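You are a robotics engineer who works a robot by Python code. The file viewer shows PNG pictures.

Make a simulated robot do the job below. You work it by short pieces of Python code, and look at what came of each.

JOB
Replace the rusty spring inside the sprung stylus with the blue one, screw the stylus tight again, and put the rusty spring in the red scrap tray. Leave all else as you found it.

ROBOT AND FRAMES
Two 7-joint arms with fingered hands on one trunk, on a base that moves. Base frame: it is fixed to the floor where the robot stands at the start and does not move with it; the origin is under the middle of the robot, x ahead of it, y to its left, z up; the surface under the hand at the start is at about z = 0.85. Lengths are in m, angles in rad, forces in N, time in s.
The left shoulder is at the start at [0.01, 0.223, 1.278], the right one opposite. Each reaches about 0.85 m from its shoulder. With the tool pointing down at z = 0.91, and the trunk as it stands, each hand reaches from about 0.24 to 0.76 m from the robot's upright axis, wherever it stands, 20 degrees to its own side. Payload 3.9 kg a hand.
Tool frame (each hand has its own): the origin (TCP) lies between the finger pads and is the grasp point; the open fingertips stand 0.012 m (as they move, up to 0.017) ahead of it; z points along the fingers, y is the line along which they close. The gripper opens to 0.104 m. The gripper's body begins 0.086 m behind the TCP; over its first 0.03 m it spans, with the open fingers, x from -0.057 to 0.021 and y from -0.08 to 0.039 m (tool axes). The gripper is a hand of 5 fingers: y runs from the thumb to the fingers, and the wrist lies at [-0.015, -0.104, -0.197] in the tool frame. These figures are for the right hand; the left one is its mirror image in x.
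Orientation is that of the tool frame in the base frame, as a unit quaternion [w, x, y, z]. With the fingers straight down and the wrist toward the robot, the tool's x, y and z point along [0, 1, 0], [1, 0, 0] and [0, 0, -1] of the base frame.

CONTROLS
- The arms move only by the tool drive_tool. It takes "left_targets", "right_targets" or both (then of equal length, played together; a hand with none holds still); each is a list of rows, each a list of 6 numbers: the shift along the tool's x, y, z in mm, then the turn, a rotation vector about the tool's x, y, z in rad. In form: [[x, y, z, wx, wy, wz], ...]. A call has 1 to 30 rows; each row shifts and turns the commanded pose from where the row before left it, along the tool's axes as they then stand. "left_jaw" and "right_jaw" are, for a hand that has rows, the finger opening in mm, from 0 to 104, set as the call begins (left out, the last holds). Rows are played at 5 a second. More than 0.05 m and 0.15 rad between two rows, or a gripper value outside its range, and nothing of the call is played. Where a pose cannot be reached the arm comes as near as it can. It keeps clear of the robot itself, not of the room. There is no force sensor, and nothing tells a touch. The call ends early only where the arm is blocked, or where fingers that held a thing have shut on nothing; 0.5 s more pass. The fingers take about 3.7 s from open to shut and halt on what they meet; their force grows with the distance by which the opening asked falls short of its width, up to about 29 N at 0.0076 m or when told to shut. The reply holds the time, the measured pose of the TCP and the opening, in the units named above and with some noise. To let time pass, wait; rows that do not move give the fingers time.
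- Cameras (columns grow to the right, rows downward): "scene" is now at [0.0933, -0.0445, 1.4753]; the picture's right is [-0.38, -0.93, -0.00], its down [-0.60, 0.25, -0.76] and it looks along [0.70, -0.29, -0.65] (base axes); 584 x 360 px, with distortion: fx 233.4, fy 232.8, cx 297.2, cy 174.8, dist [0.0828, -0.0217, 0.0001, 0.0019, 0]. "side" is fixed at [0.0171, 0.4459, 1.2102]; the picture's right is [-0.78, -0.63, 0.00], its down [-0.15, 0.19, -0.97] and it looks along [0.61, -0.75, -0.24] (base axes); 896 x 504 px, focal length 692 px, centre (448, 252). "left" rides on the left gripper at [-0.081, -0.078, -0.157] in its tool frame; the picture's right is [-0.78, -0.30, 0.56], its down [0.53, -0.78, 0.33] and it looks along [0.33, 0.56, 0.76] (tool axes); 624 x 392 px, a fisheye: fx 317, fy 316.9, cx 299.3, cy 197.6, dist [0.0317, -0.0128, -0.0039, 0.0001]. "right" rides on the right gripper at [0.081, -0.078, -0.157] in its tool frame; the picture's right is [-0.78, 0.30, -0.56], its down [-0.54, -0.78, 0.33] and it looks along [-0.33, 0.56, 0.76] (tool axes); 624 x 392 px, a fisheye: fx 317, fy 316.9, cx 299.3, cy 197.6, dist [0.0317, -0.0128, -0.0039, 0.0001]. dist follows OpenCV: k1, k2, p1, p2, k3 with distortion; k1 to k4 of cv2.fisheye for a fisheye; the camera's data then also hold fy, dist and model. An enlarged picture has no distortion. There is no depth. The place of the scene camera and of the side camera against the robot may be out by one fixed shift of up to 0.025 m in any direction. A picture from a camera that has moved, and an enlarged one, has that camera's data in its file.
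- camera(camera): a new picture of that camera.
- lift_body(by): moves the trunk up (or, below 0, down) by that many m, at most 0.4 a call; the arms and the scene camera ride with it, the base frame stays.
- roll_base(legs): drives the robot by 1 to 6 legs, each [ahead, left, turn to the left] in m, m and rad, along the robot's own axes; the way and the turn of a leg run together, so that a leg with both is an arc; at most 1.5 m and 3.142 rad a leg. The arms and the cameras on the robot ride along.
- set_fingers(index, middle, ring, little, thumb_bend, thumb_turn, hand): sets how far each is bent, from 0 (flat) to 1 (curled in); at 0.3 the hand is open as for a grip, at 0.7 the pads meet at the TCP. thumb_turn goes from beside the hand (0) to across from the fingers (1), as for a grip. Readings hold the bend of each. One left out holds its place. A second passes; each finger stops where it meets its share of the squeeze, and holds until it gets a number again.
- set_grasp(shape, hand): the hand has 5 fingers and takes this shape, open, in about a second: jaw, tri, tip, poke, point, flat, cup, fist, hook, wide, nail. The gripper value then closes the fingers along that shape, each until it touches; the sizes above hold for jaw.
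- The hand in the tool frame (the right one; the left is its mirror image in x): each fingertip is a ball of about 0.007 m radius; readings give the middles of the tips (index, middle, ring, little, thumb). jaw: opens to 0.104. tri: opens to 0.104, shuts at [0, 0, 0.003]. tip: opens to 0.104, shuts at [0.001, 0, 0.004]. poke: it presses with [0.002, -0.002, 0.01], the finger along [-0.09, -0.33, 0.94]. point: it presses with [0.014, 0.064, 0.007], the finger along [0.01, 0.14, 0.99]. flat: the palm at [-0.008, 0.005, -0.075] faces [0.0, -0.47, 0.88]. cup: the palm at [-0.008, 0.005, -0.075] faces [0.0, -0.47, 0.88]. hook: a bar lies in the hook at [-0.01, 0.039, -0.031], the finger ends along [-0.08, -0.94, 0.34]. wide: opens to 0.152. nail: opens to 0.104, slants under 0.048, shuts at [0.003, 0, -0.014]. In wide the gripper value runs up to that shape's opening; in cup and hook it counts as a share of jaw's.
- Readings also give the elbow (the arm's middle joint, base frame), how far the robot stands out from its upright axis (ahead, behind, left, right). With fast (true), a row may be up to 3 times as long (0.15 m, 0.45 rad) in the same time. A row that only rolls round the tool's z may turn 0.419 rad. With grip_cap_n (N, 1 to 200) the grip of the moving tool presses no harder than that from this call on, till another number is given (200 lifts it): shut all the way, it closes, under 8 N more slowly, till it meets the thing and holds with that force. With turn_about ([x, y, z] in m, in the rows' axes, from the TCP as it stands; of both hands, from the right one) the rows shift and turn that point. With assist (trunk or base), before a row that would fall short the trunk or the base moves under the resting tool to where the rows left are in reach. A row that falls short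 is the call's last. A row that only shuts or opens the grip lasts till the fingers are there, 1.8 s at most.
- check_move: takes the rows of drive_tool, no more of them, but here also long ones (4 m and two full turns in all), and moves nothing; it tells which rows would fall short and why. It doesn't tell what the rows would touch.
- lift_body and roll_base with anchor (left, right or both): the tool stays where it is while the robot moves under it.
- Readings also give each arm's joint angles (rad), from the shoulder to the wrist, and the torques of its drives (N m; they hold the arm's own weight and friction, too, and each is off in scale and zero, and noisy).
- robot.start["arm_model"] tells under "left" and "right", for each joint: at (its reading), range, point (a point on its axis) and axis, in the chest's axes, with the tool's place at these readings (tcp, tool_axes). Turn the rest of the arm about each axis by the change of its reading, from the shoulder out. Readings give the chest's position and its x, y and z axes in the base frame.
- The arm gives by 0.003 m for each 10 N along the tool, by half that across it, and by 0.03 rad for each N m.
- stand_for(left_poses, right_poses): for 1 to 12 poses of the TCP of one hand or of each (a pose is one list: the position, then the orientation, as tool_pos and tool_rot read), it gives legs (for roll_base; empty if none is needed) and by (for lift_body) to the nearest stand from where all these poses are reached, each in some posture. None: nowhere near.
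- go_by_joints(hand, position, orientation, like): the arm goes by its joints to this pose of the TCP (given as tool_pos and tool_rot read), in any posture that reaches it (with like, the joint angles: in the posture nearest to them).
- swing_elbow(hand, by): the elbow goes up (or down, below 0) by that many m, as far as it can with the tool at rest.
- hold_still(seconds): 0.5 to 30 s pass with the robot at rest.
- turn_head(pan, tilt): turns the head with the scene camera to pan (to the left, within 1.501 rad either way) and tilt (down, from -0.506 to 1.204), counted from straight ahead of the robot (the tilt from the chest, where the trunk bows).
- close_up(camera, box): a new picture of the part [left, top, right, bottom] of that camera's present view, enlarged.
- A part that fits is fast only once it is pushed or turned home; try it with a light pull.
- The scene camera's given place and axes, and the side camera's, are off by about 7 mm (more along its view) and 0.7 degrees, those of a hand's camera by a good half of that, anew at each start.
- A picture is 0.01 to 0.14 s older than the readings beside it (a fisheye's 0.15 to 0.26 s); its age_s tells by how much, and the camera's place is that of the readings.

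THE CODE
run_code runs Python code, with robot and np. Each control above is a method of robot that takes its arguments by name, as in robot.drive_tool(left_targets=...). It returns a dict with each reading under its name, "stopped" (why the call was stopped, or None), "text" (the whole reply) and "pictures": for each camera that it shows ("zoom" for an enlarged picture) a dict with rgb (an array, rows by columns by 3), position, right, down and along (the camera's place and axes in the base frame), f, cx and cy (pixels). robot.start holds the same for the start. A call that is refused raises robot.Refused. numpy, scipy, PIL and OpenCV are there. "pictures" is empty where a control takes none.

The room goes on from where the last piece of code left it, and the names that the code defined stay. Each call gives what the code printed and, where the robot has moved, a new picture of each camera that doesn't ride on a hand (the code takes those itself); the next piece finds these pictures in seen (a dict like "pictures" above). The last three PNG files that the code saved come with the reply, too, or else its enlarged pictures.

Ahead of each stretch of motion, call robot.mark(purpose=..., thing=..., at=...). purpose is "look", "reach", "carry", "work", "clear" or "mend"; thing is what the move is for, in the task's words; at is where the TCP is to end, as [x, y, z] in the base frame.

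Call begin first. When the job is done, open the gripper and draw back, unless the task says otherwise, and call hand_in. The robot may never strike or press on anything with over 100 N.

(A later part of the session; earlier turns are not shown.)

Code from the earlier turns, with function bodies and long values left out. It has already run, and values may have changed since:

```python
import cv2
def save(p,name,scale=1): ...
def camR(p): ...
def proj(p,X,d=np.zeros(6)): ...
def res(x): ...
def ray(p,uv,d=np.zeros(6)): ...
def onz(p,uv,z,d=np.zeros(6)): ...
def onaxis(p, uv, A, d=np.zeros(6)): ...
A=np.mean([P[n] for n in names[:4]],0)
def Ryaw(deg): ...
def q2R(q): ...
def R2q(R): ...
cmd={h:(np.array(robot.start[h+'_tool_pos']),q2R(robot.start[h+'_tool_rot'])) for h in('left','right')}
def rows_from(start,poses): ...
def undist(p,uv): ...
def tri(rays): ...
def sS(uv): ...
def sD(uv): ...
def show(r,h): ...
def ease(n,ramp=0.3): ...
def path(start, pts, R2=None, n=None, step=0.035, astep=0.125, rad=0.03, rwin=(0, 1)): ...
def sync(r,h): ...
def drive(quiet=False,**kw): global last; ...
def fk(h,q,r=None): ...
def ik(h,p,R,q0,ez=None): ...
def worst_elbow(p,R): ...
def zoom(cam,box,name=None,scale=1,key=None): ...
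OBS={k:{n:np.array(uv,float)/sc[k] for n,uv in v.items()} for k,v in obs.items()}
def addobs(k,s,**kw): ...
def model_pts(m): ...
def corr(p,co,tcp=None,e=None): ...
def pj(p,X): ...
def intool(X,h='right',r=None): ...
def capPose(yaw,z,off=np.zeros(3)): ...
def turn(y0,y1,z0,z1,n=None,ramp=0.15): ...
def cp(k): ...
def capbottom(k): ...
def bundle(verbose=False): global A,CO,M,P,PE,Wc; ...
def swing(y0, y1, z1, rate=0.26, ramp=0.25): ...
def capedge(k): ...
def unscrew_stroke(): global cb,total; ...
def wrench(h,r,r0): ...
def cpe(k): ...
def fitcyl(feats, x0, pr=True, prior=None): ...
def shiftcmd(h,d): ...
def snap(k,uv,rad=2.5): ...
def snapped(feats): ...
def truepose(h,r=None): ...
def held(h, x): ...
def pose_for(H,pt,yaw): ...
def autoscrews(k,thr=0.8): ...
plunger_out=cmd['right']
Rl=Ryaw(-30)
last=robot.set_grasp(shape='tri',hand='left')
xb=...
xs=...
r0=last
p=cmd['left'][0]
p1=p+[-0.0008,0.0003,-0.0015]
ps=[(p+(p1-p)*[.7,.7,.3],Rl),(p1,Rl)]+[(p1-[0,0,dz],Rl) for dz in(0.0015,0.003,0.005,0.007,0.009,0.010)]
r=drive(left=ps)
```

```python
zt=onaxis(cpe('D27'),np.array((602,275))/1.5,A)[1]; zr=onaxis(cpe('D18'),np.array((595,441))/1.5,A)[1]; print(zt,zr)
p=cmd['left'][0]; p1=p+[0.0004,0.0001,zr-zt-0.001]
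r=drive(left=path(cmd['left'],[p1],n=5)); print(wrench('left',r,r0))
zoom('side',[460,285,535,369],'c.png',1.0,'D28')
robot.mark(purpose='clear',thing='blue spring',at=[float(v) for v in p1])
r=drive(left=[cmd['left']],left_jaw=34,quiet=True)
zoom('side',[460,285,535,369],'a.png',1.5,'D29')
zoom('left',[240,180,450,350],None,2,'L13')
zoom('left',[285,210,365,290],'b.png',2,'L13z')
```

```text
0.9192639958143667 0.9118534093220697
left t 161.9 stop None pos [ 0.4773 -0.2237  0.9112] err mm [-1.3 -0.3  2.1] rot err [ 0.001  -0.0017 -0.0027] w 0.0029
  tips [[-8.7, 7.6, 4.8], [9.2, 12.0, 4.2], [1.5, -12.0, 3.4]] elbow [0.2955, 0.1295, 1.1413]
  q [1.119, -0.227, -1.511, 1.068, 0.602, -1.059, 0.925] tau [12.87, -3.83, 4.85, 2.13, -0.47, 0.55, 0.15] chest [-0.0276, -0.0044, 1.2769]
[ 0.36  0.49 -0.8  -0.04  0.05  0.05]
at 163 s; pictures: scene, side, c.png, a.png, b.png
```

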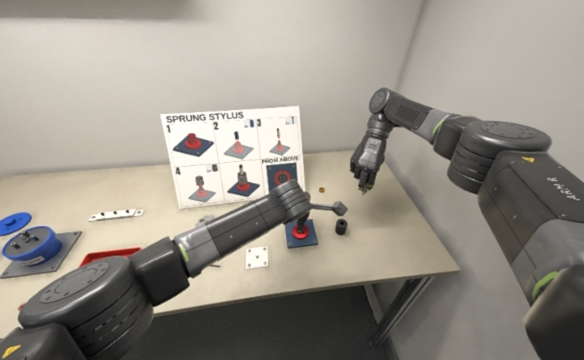

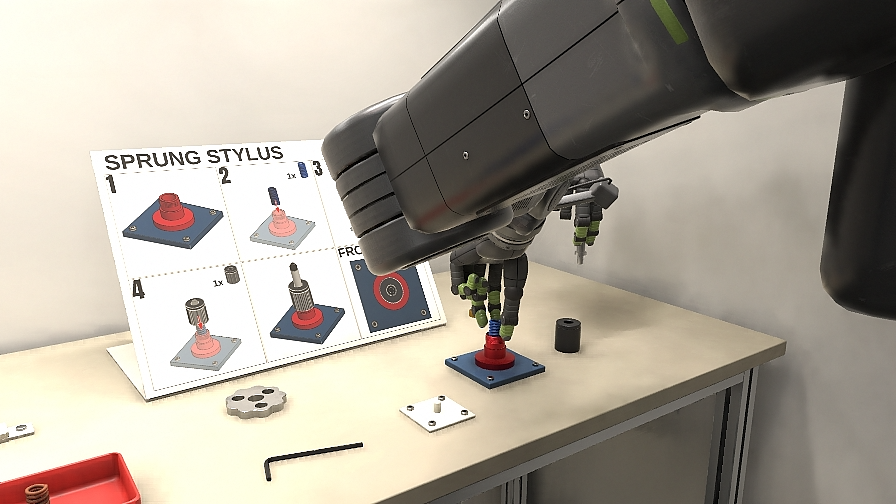

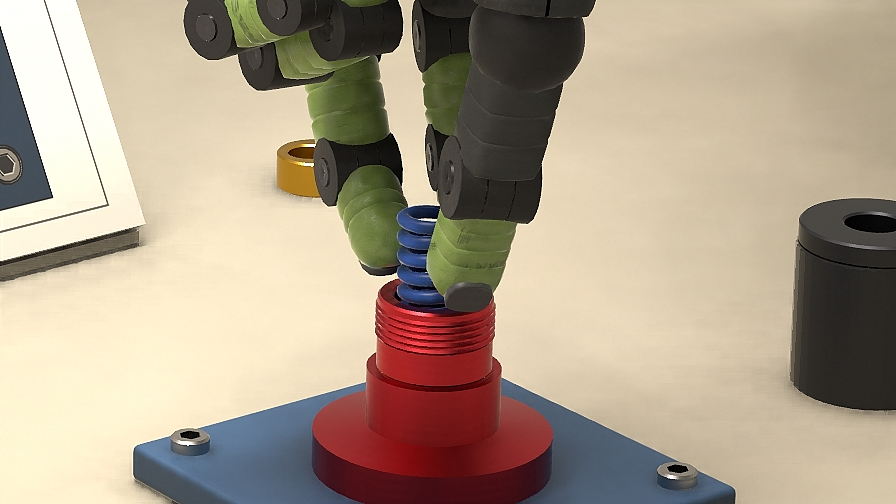

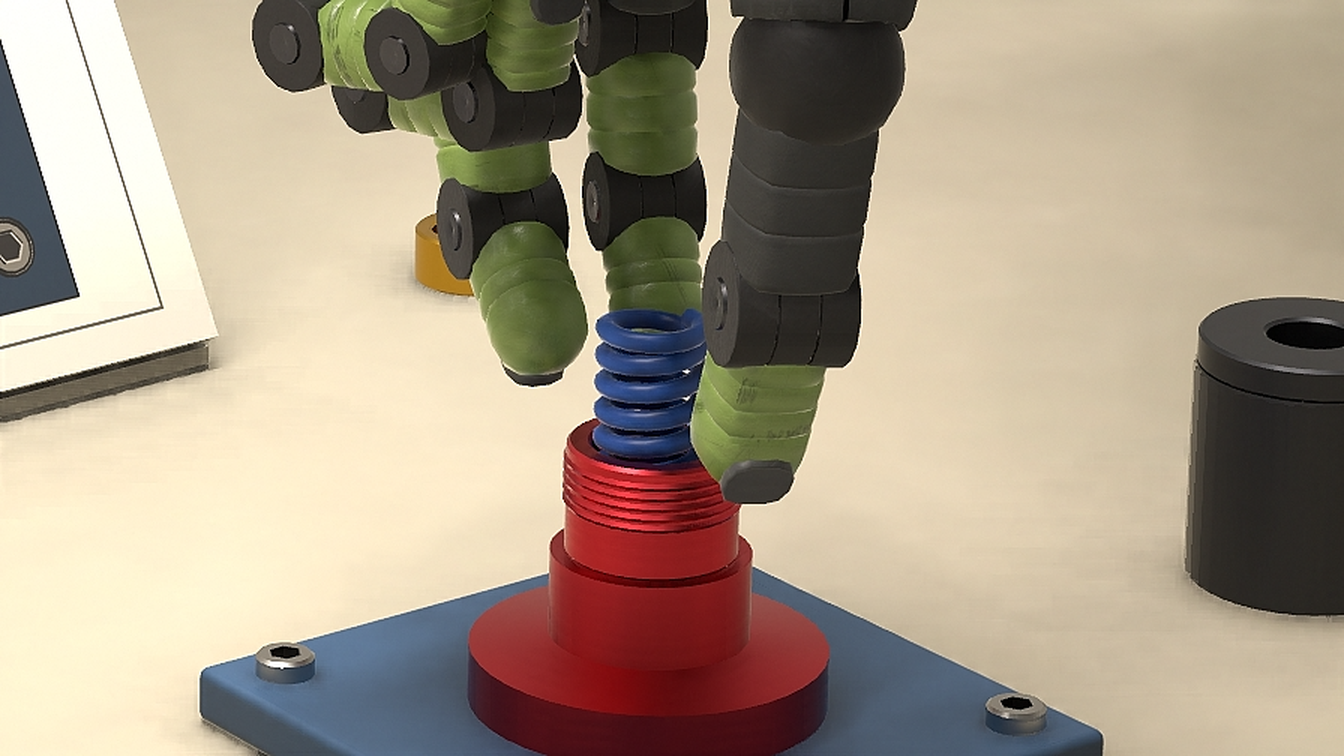

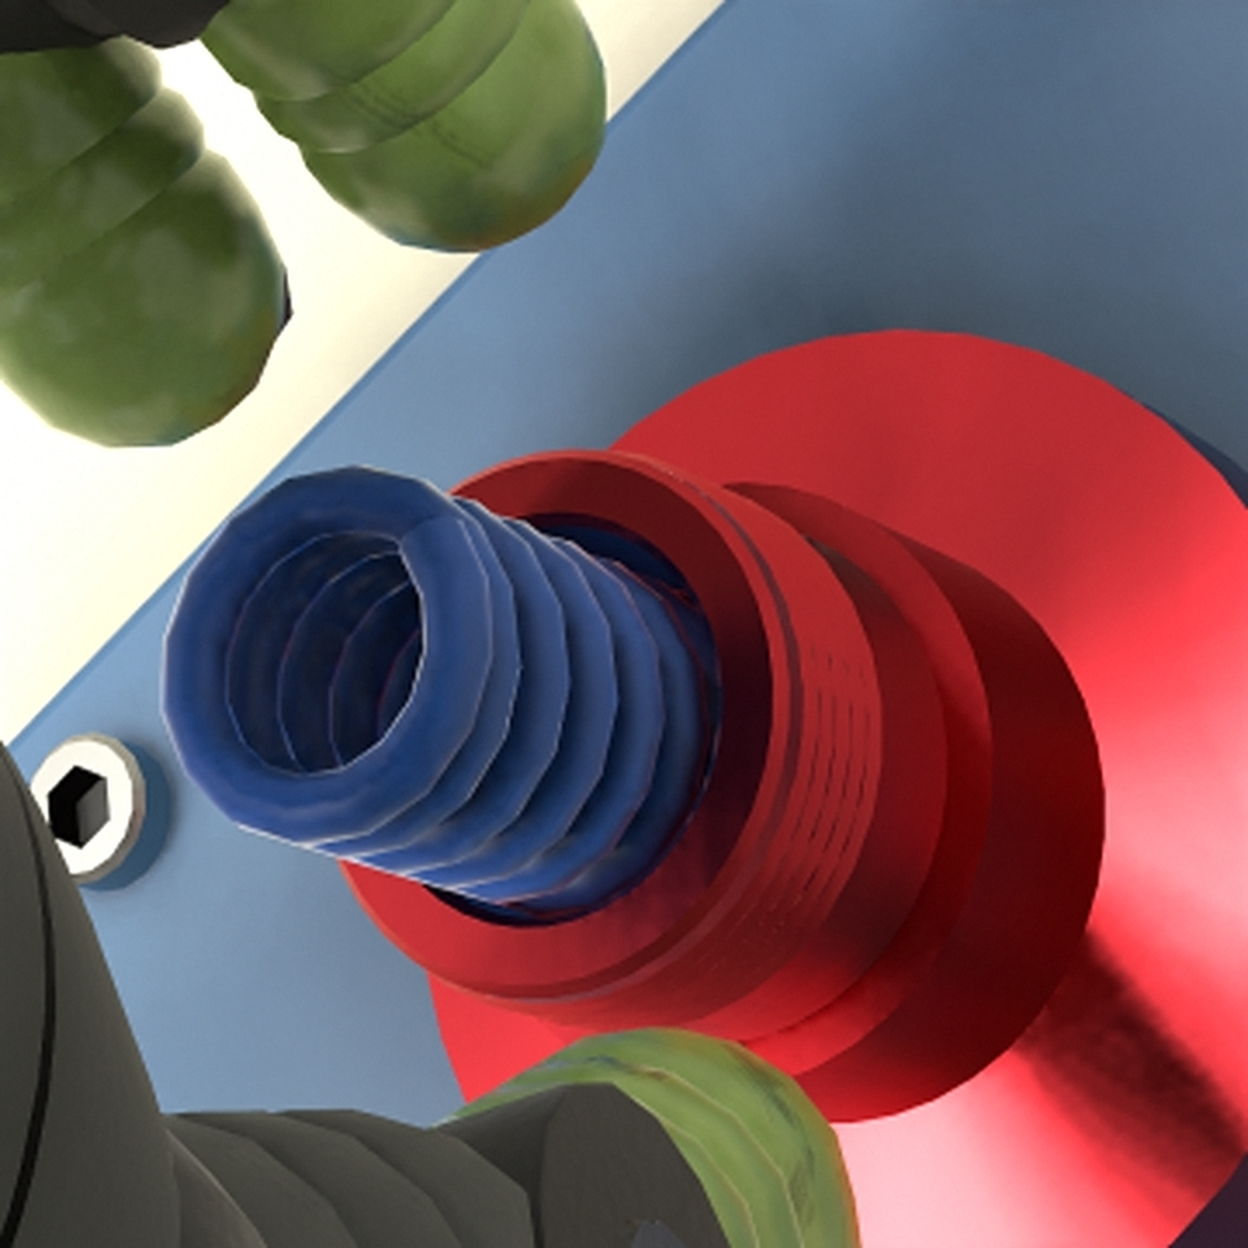

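```python
autoscrews('L13'); bundle()
print(onaxis(cpe('D29'),np.array((596,327))/1.5,A))
xsp=fitcyl([('D29',1.5,'s',0,.0079,[(596,327),(595,354),(595,381),(594,408),(593,435)]),('D29',1.5,'c',.0012,.0071,[(650,310)]),
 ('L13z',2,'c',0,.0078,[(163,690),(188,570),(255,495),(352,466),(200,788),(300,840)]),('L13z',2,'s',0,.0079,[(415,478),(470,499),(520,520),(570,540),(615,560),(245,828),(350,860),(450,890)])],[.48,-.2227,.912,0,0])
xp=fitcyl(snapped([('D18',1.5,'s',0,.006,[(602,70),(603,105),(605,215),(605,238),(675,232)]),('D18',1.5,'c',.0535,.006,[(614,58)]),('D18',1.5,'s',0,.0084,[(591,266),(691,266)]),('D18',1.5,'s',0,.0044,[(615,300),(615,340),(667,300),(667,340)]),
 ('R16',2,'s',0,.006,[(820,514),(845,505),(840,620),(870,610)]),('R16',2,'c',.0535,.006,[(842,543),(858,586)]),('R16',2,'s',0,.0044,[(625,595),(640,658)]),('S8',2,'s',0,.0044,[(525,335),(562,335)])]),[.48,-.2227,.927,0,0])
a=np.array([xp[3],xp[4],1]); Hp=(plunger_out[1].T@(xp[:3]-plunger_out[0]),plunger_out[1].T@a/np.linalg.norm(a)); print(Hp, onaxis(cpe('D18'),np.array((641,354))/1.5,A))
ph,Rh=pose_for(Hp,[xsp[0],xsp[1],0.9195],100)
lpark=np.array([0.54,0.07,1.02])
p=cmd['left'][0]
pl=path(cmd['left'],[p+[0,0,0.06],lpark],Ryaw(-55),n=15,rwin=(0.15,1)); 
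pr=[cmd['right']]*5+path(cmd['right'],[ph+[0,0,0.025],ph],Rh,n=13,rad=0.02,rwin=(0,0.85))+[(ph,Rh)]; pl+=[pl[-1]]*(len(pr)-len(pl))
print(robot.check_move(left_targets=rows_from(cmd['left'],pl),right_targets=rows_from(cmd['right'],pr))['text'][:40],min(worst_elbow(*q_) for q_ in pr),min(np.linalg.norm(a[0]-b[0]) for a,b in zip(pl,pr)))
robot.mark(purpose='carry',thing='plunger of the sprung stylus',at=[float(ph[0]),float(ph[1]),0.939])
r=drive(left=pl,right=pr)
zoom('side',[460,275,535,359],'a.png',1.5,'D30')
zoom('right',[170,180,380,350],None,2,'R17')
zoom('right',[245,225,335,305],'b.png',2,'R17z')
zoom('scene',[283,200,319,236],'c.png',2,'S12')
```

```text
L13 {'B1': [269.6, 483.7], 'B2': [473.3, 295.6], 'B3': [300.1, 114.1], 'B4': [140.8, 278.4]}
{('left', 153.4): [0.5, -1.4, 0.4, -0.5, -0.1, 0.1], ('scene', 157.7): [-0.0, 0.0, -0.0, -0.1, 0.3, 0.3], ('left', 158.7): [1.2, -0.4, 1.5, -0.1, -0.8, -0.6], ('left', 163.4): [-0.8, 1.1, 0.1, 0.7, -0.1, 0.7]}
cost 151.1 M [ 0.4798 -0.2226  0.8604 -0.2566  0.036   0.4548 -0.0815  0.8564 -0.2571  0.021   0.9633  0.4549 -0.0815  0.8868] sd [0.0002 0.0002 0.0004]
[-0.0082  0.9117]
fit [ 0.48   -0.2221  0.9118] tilt deg [0.4 0.2] res [-0.2 -0.1 -0.1 -0.   0.  -0.9  0.3  0.3  0.  -0.2  0.2 -0.  -0.1  0.   0.   0.1  0.  -0.1 -0.1 -0. ]
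fit [ 0.4807 -0.2233  0.9274] tilt deg [1.6 1.4] res [-0.   0.5  0.   0.1 -0.1 -0.2  0.1  0.   0.1  0.  -0.  -0.   0.1  0.  -0.1 -0.1  0.1  0.2 -0.1 -0.7 -0.6  0.3]
(array([-0.0005,  0.0008,  0.0381]), array([-0.0321,  0.0196, -0.9993])) [-0.0004  0.9278]
every row is in reach
left fingertips at -0.38779174375727876 0.20627947082201106
left t 167.5 stop None pos [0.5395 0.07   1.0219] err mm [-0.5  0.   1.9] rot err [ 0.0006 -0.0019  0.0004] w 0.0317
  tips [[-9.2, 23.6, 3.7], [9.2, 24.0, 4.6], [0.2, -25.5, 3.5]] elbow [0.2852, 0.3873, 1.2064]
  q [1.304, 0.588, -1.342, 1.515, 1.389, -0.986, -0.08] tau [14.41, -0.1, 7.01, 1.5, -0.06, 0.78, 0.12] chest [-0.0273, -0.0014, 1.2757]
right t 167.5 stop None pos [ 0.4773 -0.2239  0.9591] err mm [-1.3  0.   1.6] rot err [ 0.0018 -0.0016 -0.0003] w 0.0024
  tips [[9.3, 4.1, 4.2], [-9.0, 9.7, 3.6], [0.8, -9.8, 2.3]] elbow [0.2331, -0.4575, 1.2105]
  q [1.276, 0.845, -1.484, 1.344, 2.072, -1.203, -1.435] tau [21.37, 2.66, 8.56, -0.67, 0.64, 0.05, 0.11] chest [-0.0273, -0.0014, 1.2757]
at 168 s; pictures: scene, side, a.png, b.png, c.png
```

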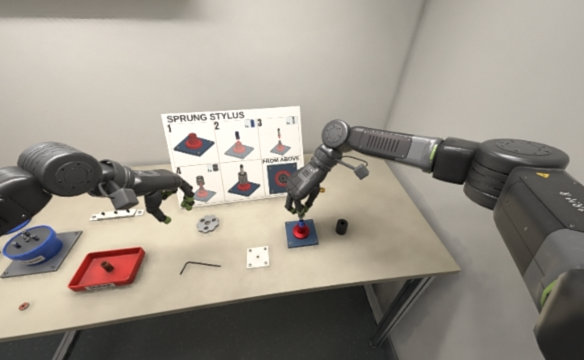

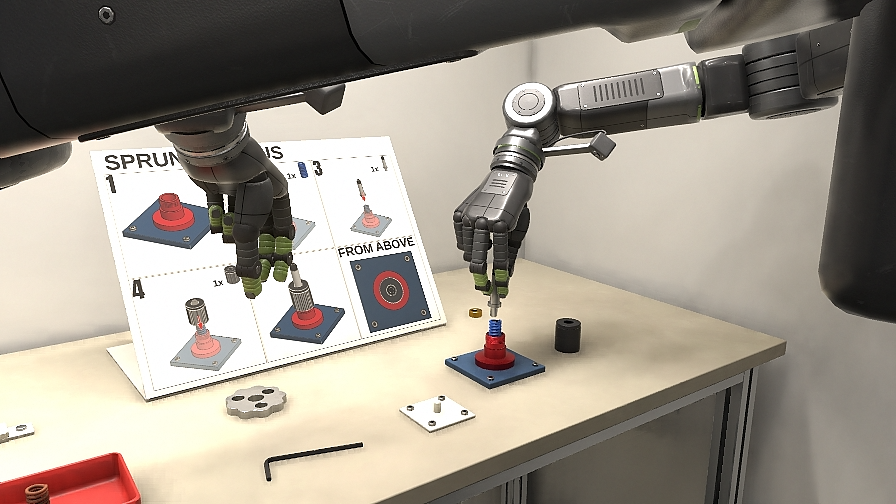

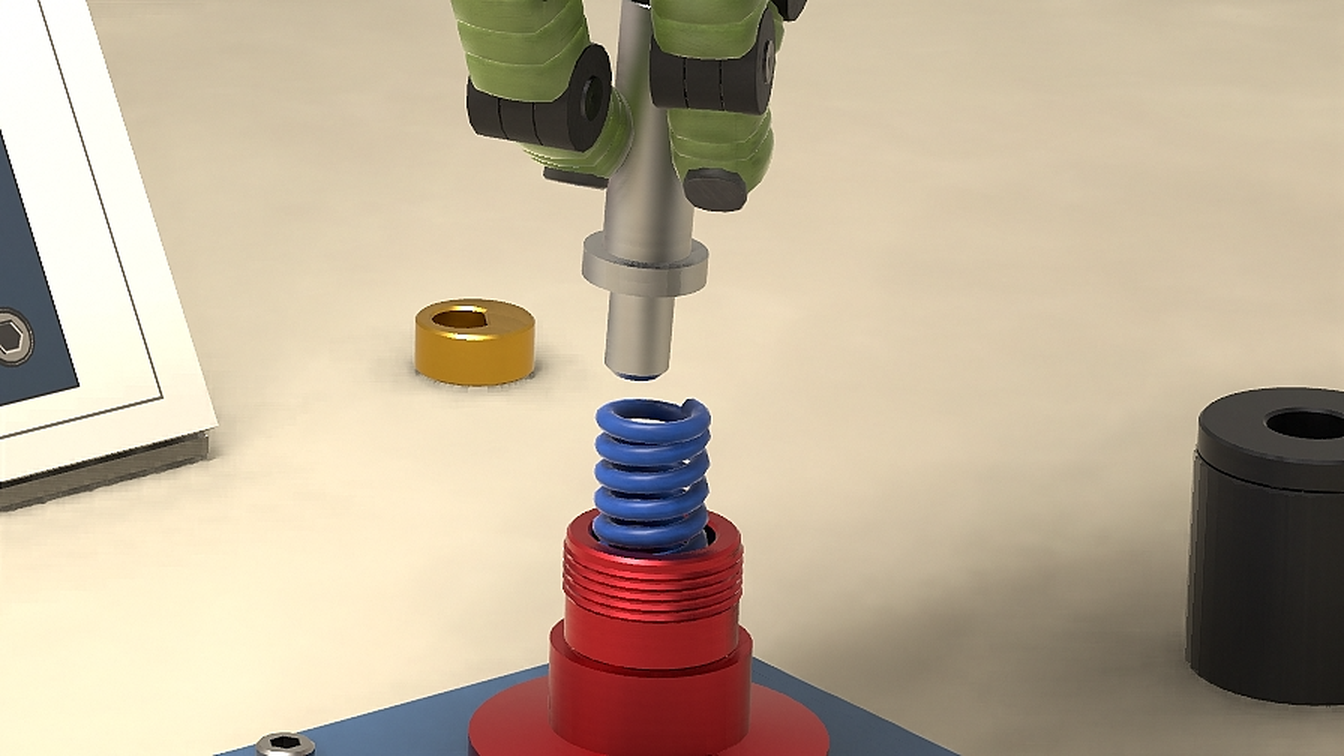

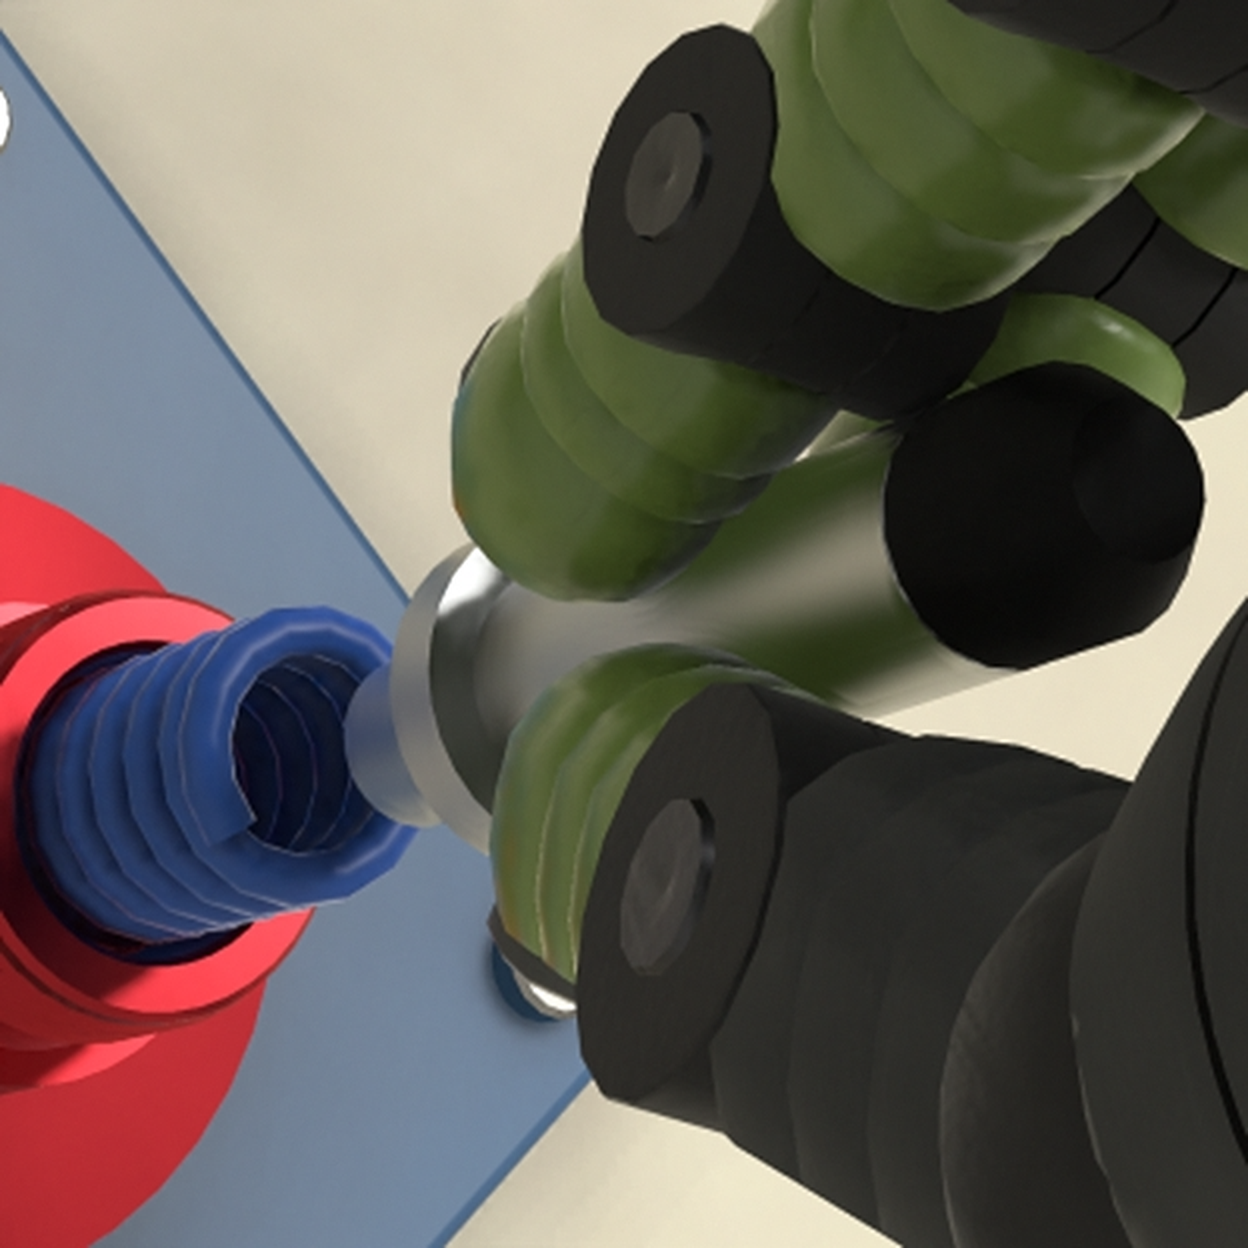

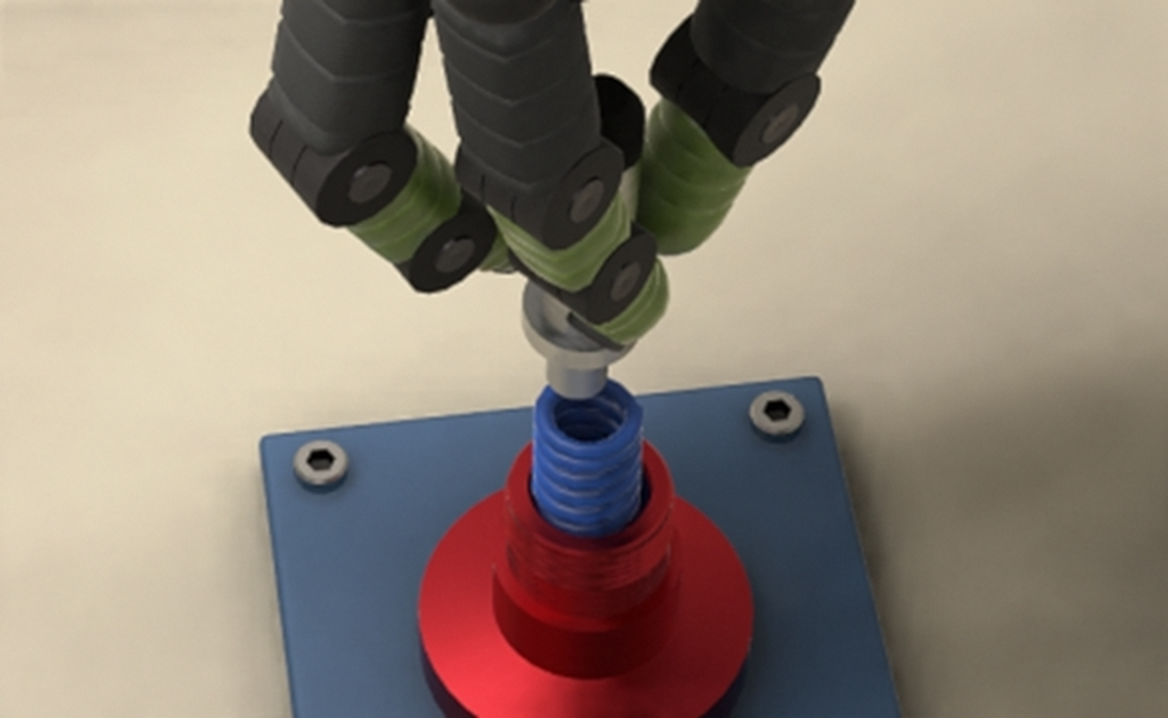

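```python
autoscrews('R17'); autoscrews('S12')
def pjraw(p,X):
    q=(np.asarray(X)-p['position'])@camR(p); K=np.array([[p['f'],0,p['cx']],[0,p['fy'],p['cy']],[0,0,1]])
    return cv2.fisheye.distortPoints((q[:2]/q[2]).reshape(1,1,2),K,np.array(p['dist']))[0,0]
pL=robot.camera(camera='left')['pictures']['left']; u=pjraw(pL,[A[0],A[1],0.905]); print(u)
LB=[u[0]-45,u[1]-45,u[0]+45,u[1]+45]
zoom('left',LB,'a.png',2,'L14'); autoscrews('L14'); bundle()
feats=[('D30',1.5,'s',0,.006,[(620,15),(617,70),(607,195),(604,225),(694,220),(692,235)]),('D30',1.5,'c',.0535,.006,[(637,6)]),('D30',1.5,'s',0,.0084,[(583,260),(709,266)]),('D30',1.5,'s',0,.0044,[(609,305),(605,355),(674,305),(670,360)]),
 ('R17z',2,'s',0,.006,[(820,455),(880,430),(890,708),(980,680)]),('R17z',2,'c',.0535,.006,[(883,520),(920,620)]),('R17z',2,'s',0,.0044,[(380,669),(432,826)]),('S12',2,'s',0,.0044,[(546,375),(607,372)])]
xp=fitcyl(snapped(feats),[.48,-.2227,.92,0,0])
xs2=fitcyl([('D30',1.5,'s',0,.0079,[(596,417),(595,444),(595,471),(594,498),(593,525),(711,415),(710,437),(709,463),(709,490),(708,517)]),('R17z',2,'s',0,.0079,[(275,609),(235,622),(200,634),(165,646),(345,896),(295,910),(250,920),(210,930)]),('R17z',2,'c',0,.0078,[(325,606),(370,625),(395,865)]),('S12',2,'s',0,.0079,[(533,425),(532,490),(643,425),(641,490)])],[.48,-.2227,.912,0,0])
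print(xsp)
```

```text
R17 {'B1': [231.9, 189.8], 'B2': [53.9, 324.5], 'B3': [202.1, 521.5], 'W3': [350.6, 90.3], 'W4': [408.9, 46.9]}
S12 {'B3': [388.7, 205.0], 'B4': [160.4, 229.8]}
[443.9661  28.0925]
Traceback (most recent call last):
  File "code56", line 8, in <module>
    zoom('left',LB,'a.png',2,'L14'); autoscrews('L14'); bundle()
    ~~~~^^^^^^^^^^^^^^^^^^^^^^^^^^^
  File "code13", line 4, in zoom
    r=robot.close_up(camera=cam,box=[int(v) for v in box]); p=r['pictures']['zoom']; p['cam']=cam
Refused: -16 is not a number from 0 to 392
at 168 s; pictures: none, as the robot has not moved
```

```python
LB=[405,0,485,75]
zoom('left',LB,'a.png',2,'L14'); autoscrews('L14'); bundle()
feats=[('D30',1.5,'s',0,.006,[(620,15),(617,70),(607,195),(604,225),(694,220),(692,235)]),('D30',1.5,'c',.0535,.006,[(637,6)]),('D30',1.5,'s',0,.0084,[(583,260),(709,266)]),('D30',1.5,'s',0,.0044,[(609,305),(605,355),(674,305),(670,360)]),
 ('R17z',2,'s',0,.006,[(820,455),(880,430),(890,708),(980,680)]),('R17z',2,'c',.0535,.006,[(883,520),(920,620)]),('R17z',2,'s',0,.0044,[(380,669),(432,826)]),('S12',2,'s',0,.0044,[(546,375),(607,372)])]
xp=fitcyl(snapped(feats),[.48,-.2227,.92,0,0])
xs2=fitcyl([('D30',1.5,'s',0,.0079,[(596,417),(595,444),(595,471),(594,498),(593,525),(711,415),(710,437),(709,463),(709,490),(708,517)]),('R17z',2,'s',0,.0079,[(275,609),(235,622),(200,634),(165,646),(345,896),(295,910),(250,920),(210,930)]),('R17z',2,'c',0,.0078,[(325,606),(370,625),(395,865)]),('S12',2,'s',0,.0079,[(533,425),(532,490),(643,425),(641,490)])],[.48,-.2227,.912,0,0])
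print(xsp)
```

```text
L14 {'B1': [462.9, 574.3], 'B2': [573.9, 288.0], 'B3': [225.7, 335.4], 'B4': [122.1, 587.1]}
{('left', 163.4): [-0.8, 1.1, 0.1, 0.8, 0.1, 0.7], ('right', 167.5): [-1.3, -0.7, -0.1, -0.4, 1.0, 1.4], ('scene', 167.5): [-0.0, -0.0, -0.0, -0.1, 0.2, 0.0], ('left', 167.5): [0.4, 0.2, 0.4, -1.0, -1.1, 0.5]}
cost 157.2 M [ 0.4798 -0.2225  0.8605 -0.2561  0.036   0.4548 -0.0816  0.8564 -0.2567  0.021   0.9634  0.4549 -0.0816  0.8869] sd [0.0002 0.0002 0.0004]
fit [ 0.4823 -0.2209  0.9186] tilt deg [-3.2 -1. ] res [ 0.1  0.1  0.1  0.  -0.1 -0.  -0.1  0.1  0.1  0.   0.   0.   0.  -0.1  0.  -0.1 -0.1  0.1  0.1  0.  -0.  -0.2  0. ]
fit [ 0.4799 -0.222   0.9122] tilt deg [0.2 0.1] res [-0.1 -0.  -0.1 -0.1  0.  -0.  -0.1 -0.1 -0.  -0.1 -0.1 -0.1 -0.1 -0.1 -0.1 -0.  -0.1 -0.1  0.   0.  -0.1 -0.  -0.  -0.   0.1]
[ 0.48   -0.2221  0.9118  0.0071  0.0041]
at 168 s; pictures: a.png
```

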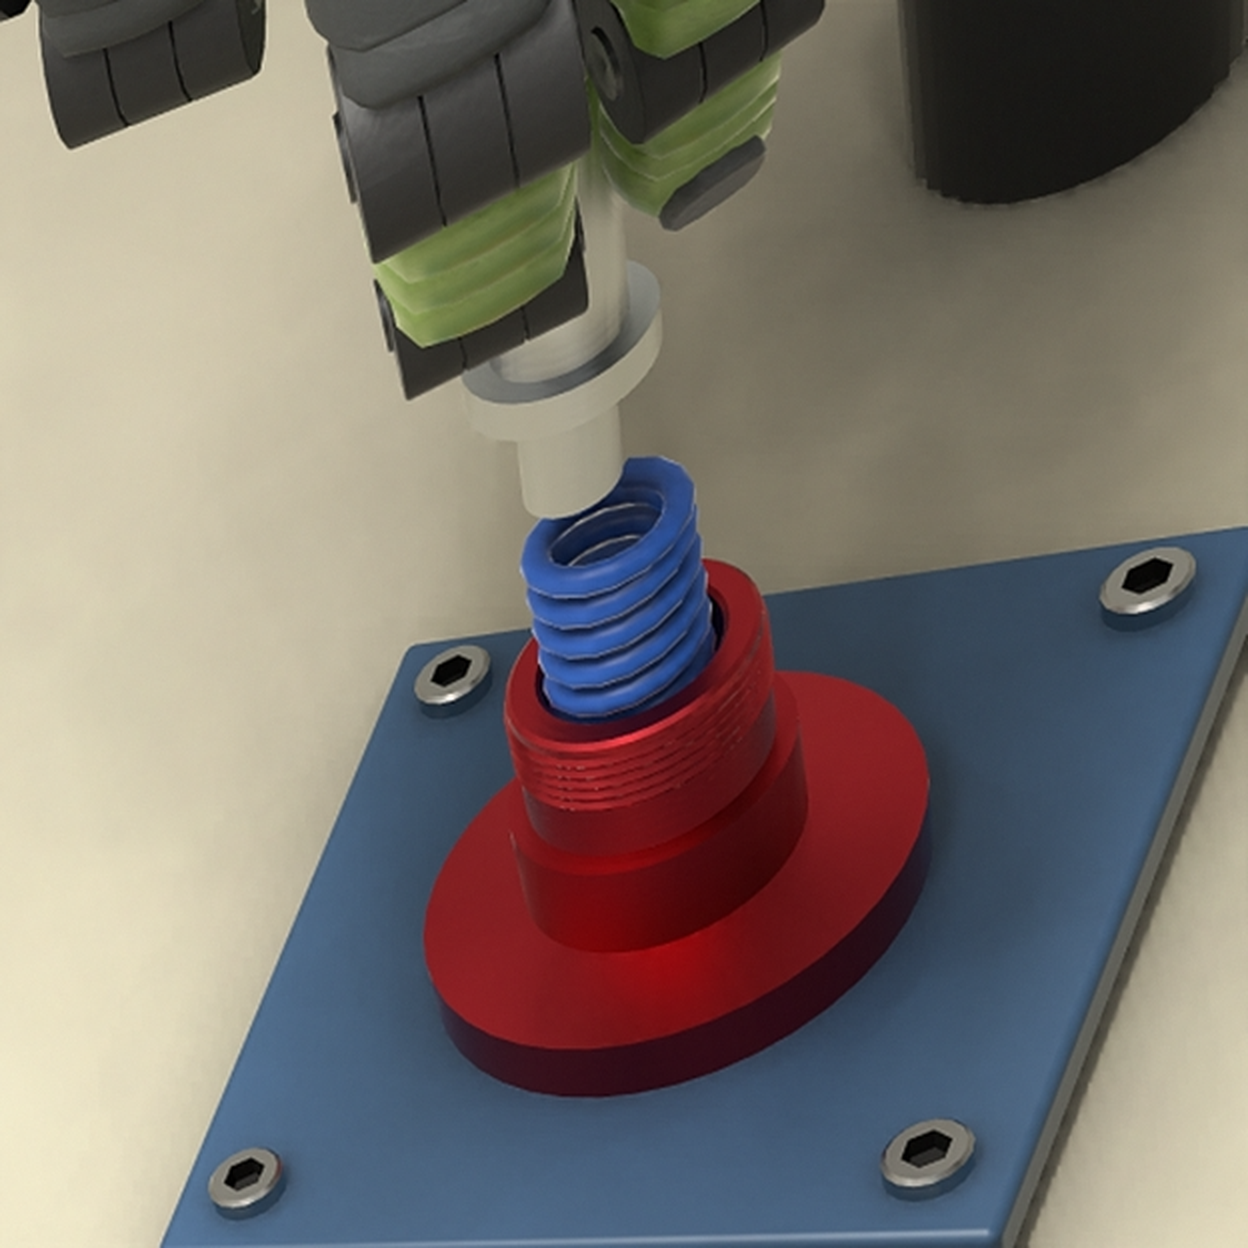

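```python
Hp=held('right',xp); ph,Rh=pose_for(Hp,[xs2[0],xs2[1],0.9158],100)
r=drive(right=path(cmd['right'],[ph],Rh,n=4)+[(ph,Rh)])
zoom('side',[460,275,535,359],'a.png',1.5,'D31')
zoom('right',[170,180,380,350],None,2,'R18')
zoom('right',[245,225,335,305],'b.png',2,'R18z')
zoom('left',LB,'c.png',1.5,'L15')
```

```text
right t 168.6 stop None pos [ 0.4783 -0.2246  0.9556] err mm [-0.2 -0.4  0.7] rot err [ 0.0007 -0.0007 -0.0003] w 0.003
  tips [[9.3, 4.1, 4.2], [-9.0, 9.7, 3.6], [0.8, -9.8, 2.3]] elbow [0.2398, -0.4443, 1.2096]
  q [1.285, 0.81, -1.492, 1.288, 2.08, -1.257, -1.419] tau [22.15, 2.23, 8.01, -1.03, 0.61, -0.17, 0.15] chest [-0.0272, -0.0014, 1.2757]
at 169 s; pictures: scene, side, a.png, b.png, c.png
```

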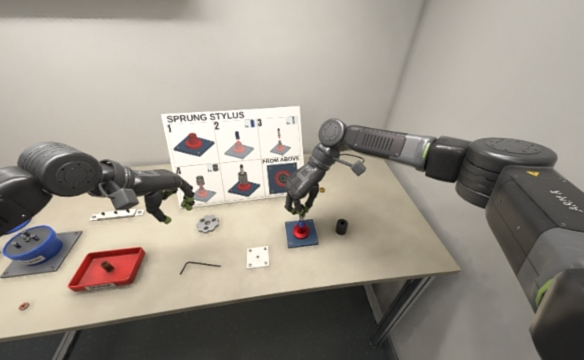

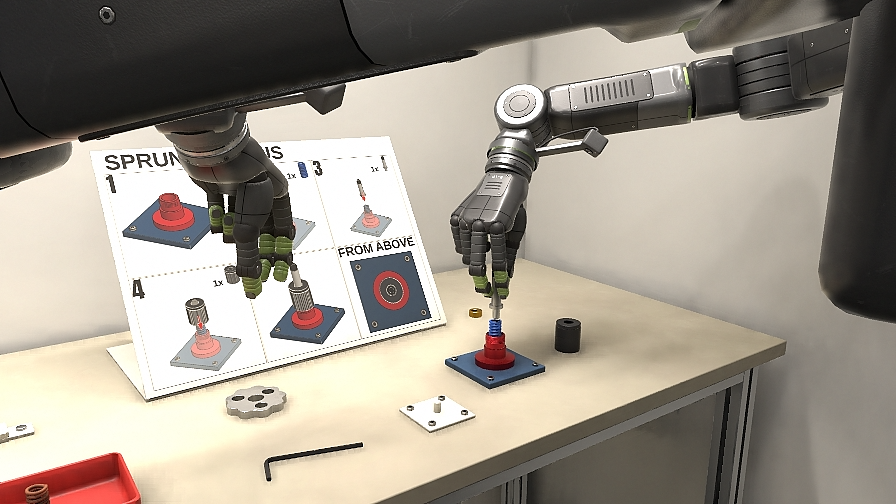

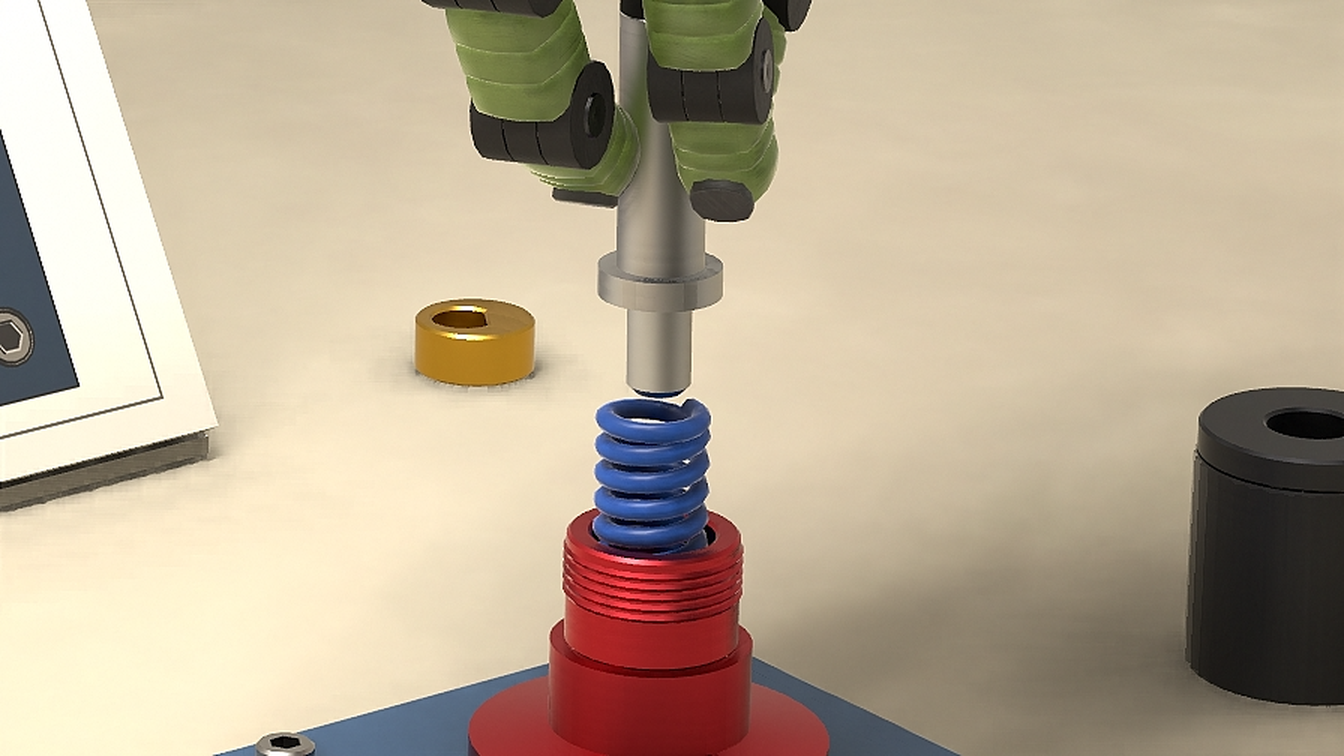

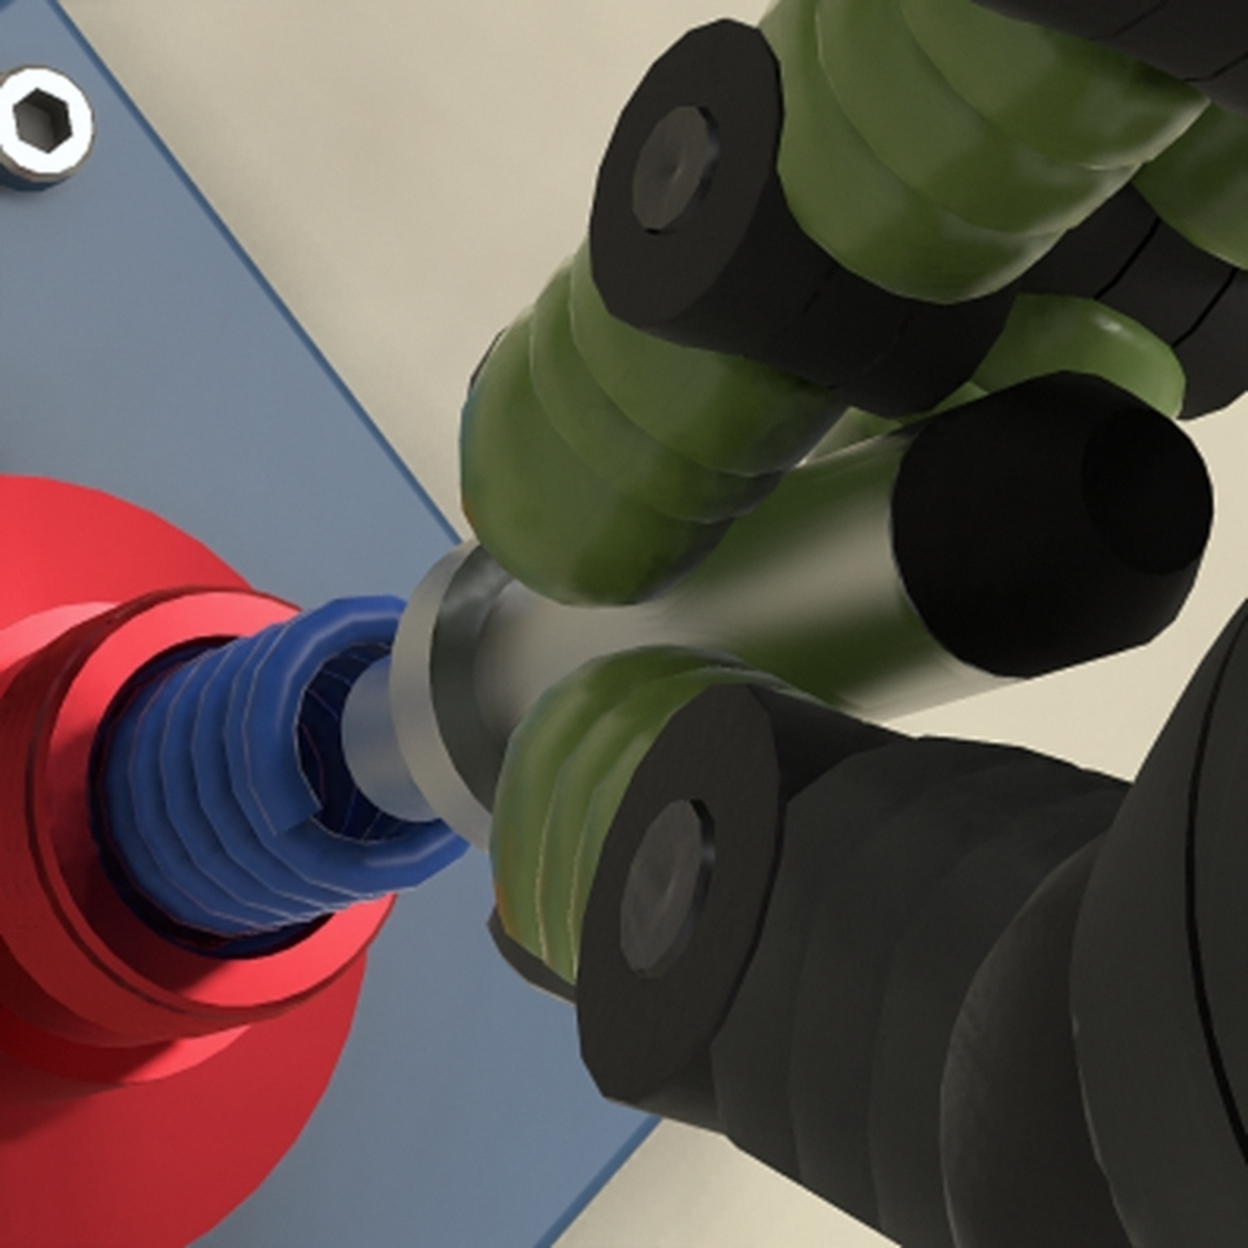

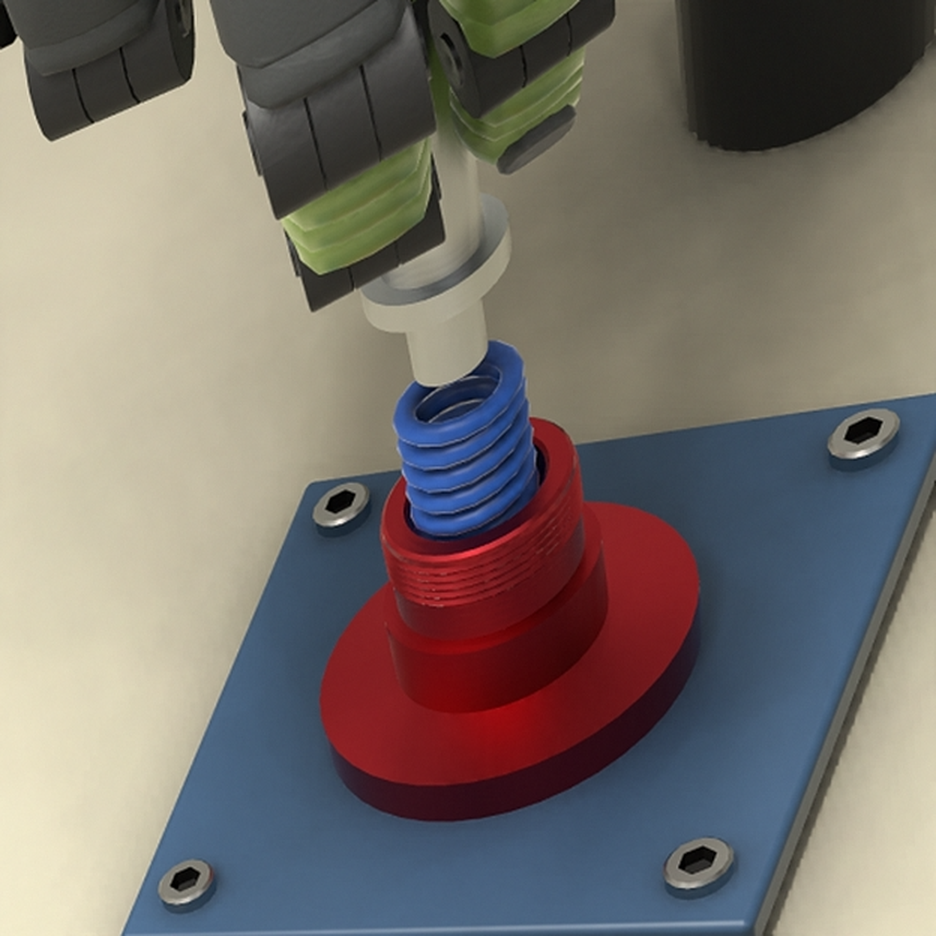

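```python
autoscrews('R18'); bundle()
feats=[('D31',1.5,'s',0,.006,[(620,30),(619,80),(617,210),(616,245),(706,230),(705,250)]),('D31',1.5,'c',.0535,.006,[(635,18)]),('D31',1.5,'s',0,.0084,[(598,278),(723,280)]),('D31',1.5,'s',0,.0044,[(627,320),(626,375),(692,320),(691,375)]),
 ('R18z',2,'s',0,.006,[(830,454),(890,434),(900,712),(990,686)]),('R18z',2,'c',.0535,.006,[(891,525),(928,628)]),('R18z',2,'s',0,.0044,[(380,660),(430,820)])]
xp=fitcyl(snapped(feats),[.48,-.2227,.92,0,0])
d=np.r_[(xs2-xp)[:2],0]; print(d)
assert np.linalg.norm(d)<0.0016
r0=last; p,R=cmd['right']; p1=p+d
ps=[(p+0.7*d,R),(p1-[0,0,0.0005],R)]+[(p1-[0,0,dz],R) for dz in(0.0015,0.003,0.0045,0.0065,0.0085,0.0095,0.0095)]
r=drive(right=ps); print(wrench('right',r,r0))
zoom('side',[460,275,535,359],'a.png',1.5,'D32')
zoom('right',[245,225,335,305],'b.png',1.5,'R19z')
```

```text
R18 {'B1': [248.6, 191.3], 'B2': [72.7, 326.4], 'B3': [223.0, 521.4], 'W3': [367.1, 90.5], 'W4': [425.8, 46.3]}
{('right', 167.5): [-1.4, -0.8, -0.1, -0.4, 1.1, 1.4], ('scene', 167.5): [-0.0, -0.0, -0.0, -0.1, 0.2, 0.0], ('left', 167.5): [0.4, 0.2, 0.4, -1.0, -1.1, 0.5], ('right', 168.6): [1.0, 0.5, 0.3, 0.4, -1.3, 1.1]}
cost 160.6 M [ 0.4798 -0.2225  0.8605 -0.2561  0.036   0.4547 -0.0816  0.8564 -0.2566  0.021   0.9633  0.4549 -0.0816  0.8868] sd [0.0002 0.0002 0.0004]
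fit [ 0.4799 -0.2232  0.9163] tilt deg [1.  0.1] res [-0.2 -0.2  0.4 -0.   0.1  0.1  0.2  0.   0.1  0.   0.1  0.  -0.  -0.1 -0.1 -0.  -0.  -0.2 -0.1  0.  -0. ]
[-0.      0.0013  0.    ]
right t 170.5 stop None pos [ 0.477  -0.2228  0.9452] err mm [-1.5  0.1 -0.2] rot err [-0.0013 -0.0009 -0.0003] w 0.0028
  tips [[8.3, 4.0, 3.5], [-9.0, 9.7, 3.6], [-1.1, -9.9, 2.7]] elbow [0.2398, -0.4428, 1.2057]
  q [1.265, 0.799, -1.491, 1.278, 2.073, -1.244, -1.429] tau [20.61, 2.39, 8.02, -0.71, 0.55, 0.03, 0.1] chest [-0.0272, -0.0014, 1.2757]
[ 0.35  0.88 -1.81  0.03 -0.04 -0.01]
at 171 s; pictures: scene, side, a.png, b.png
```

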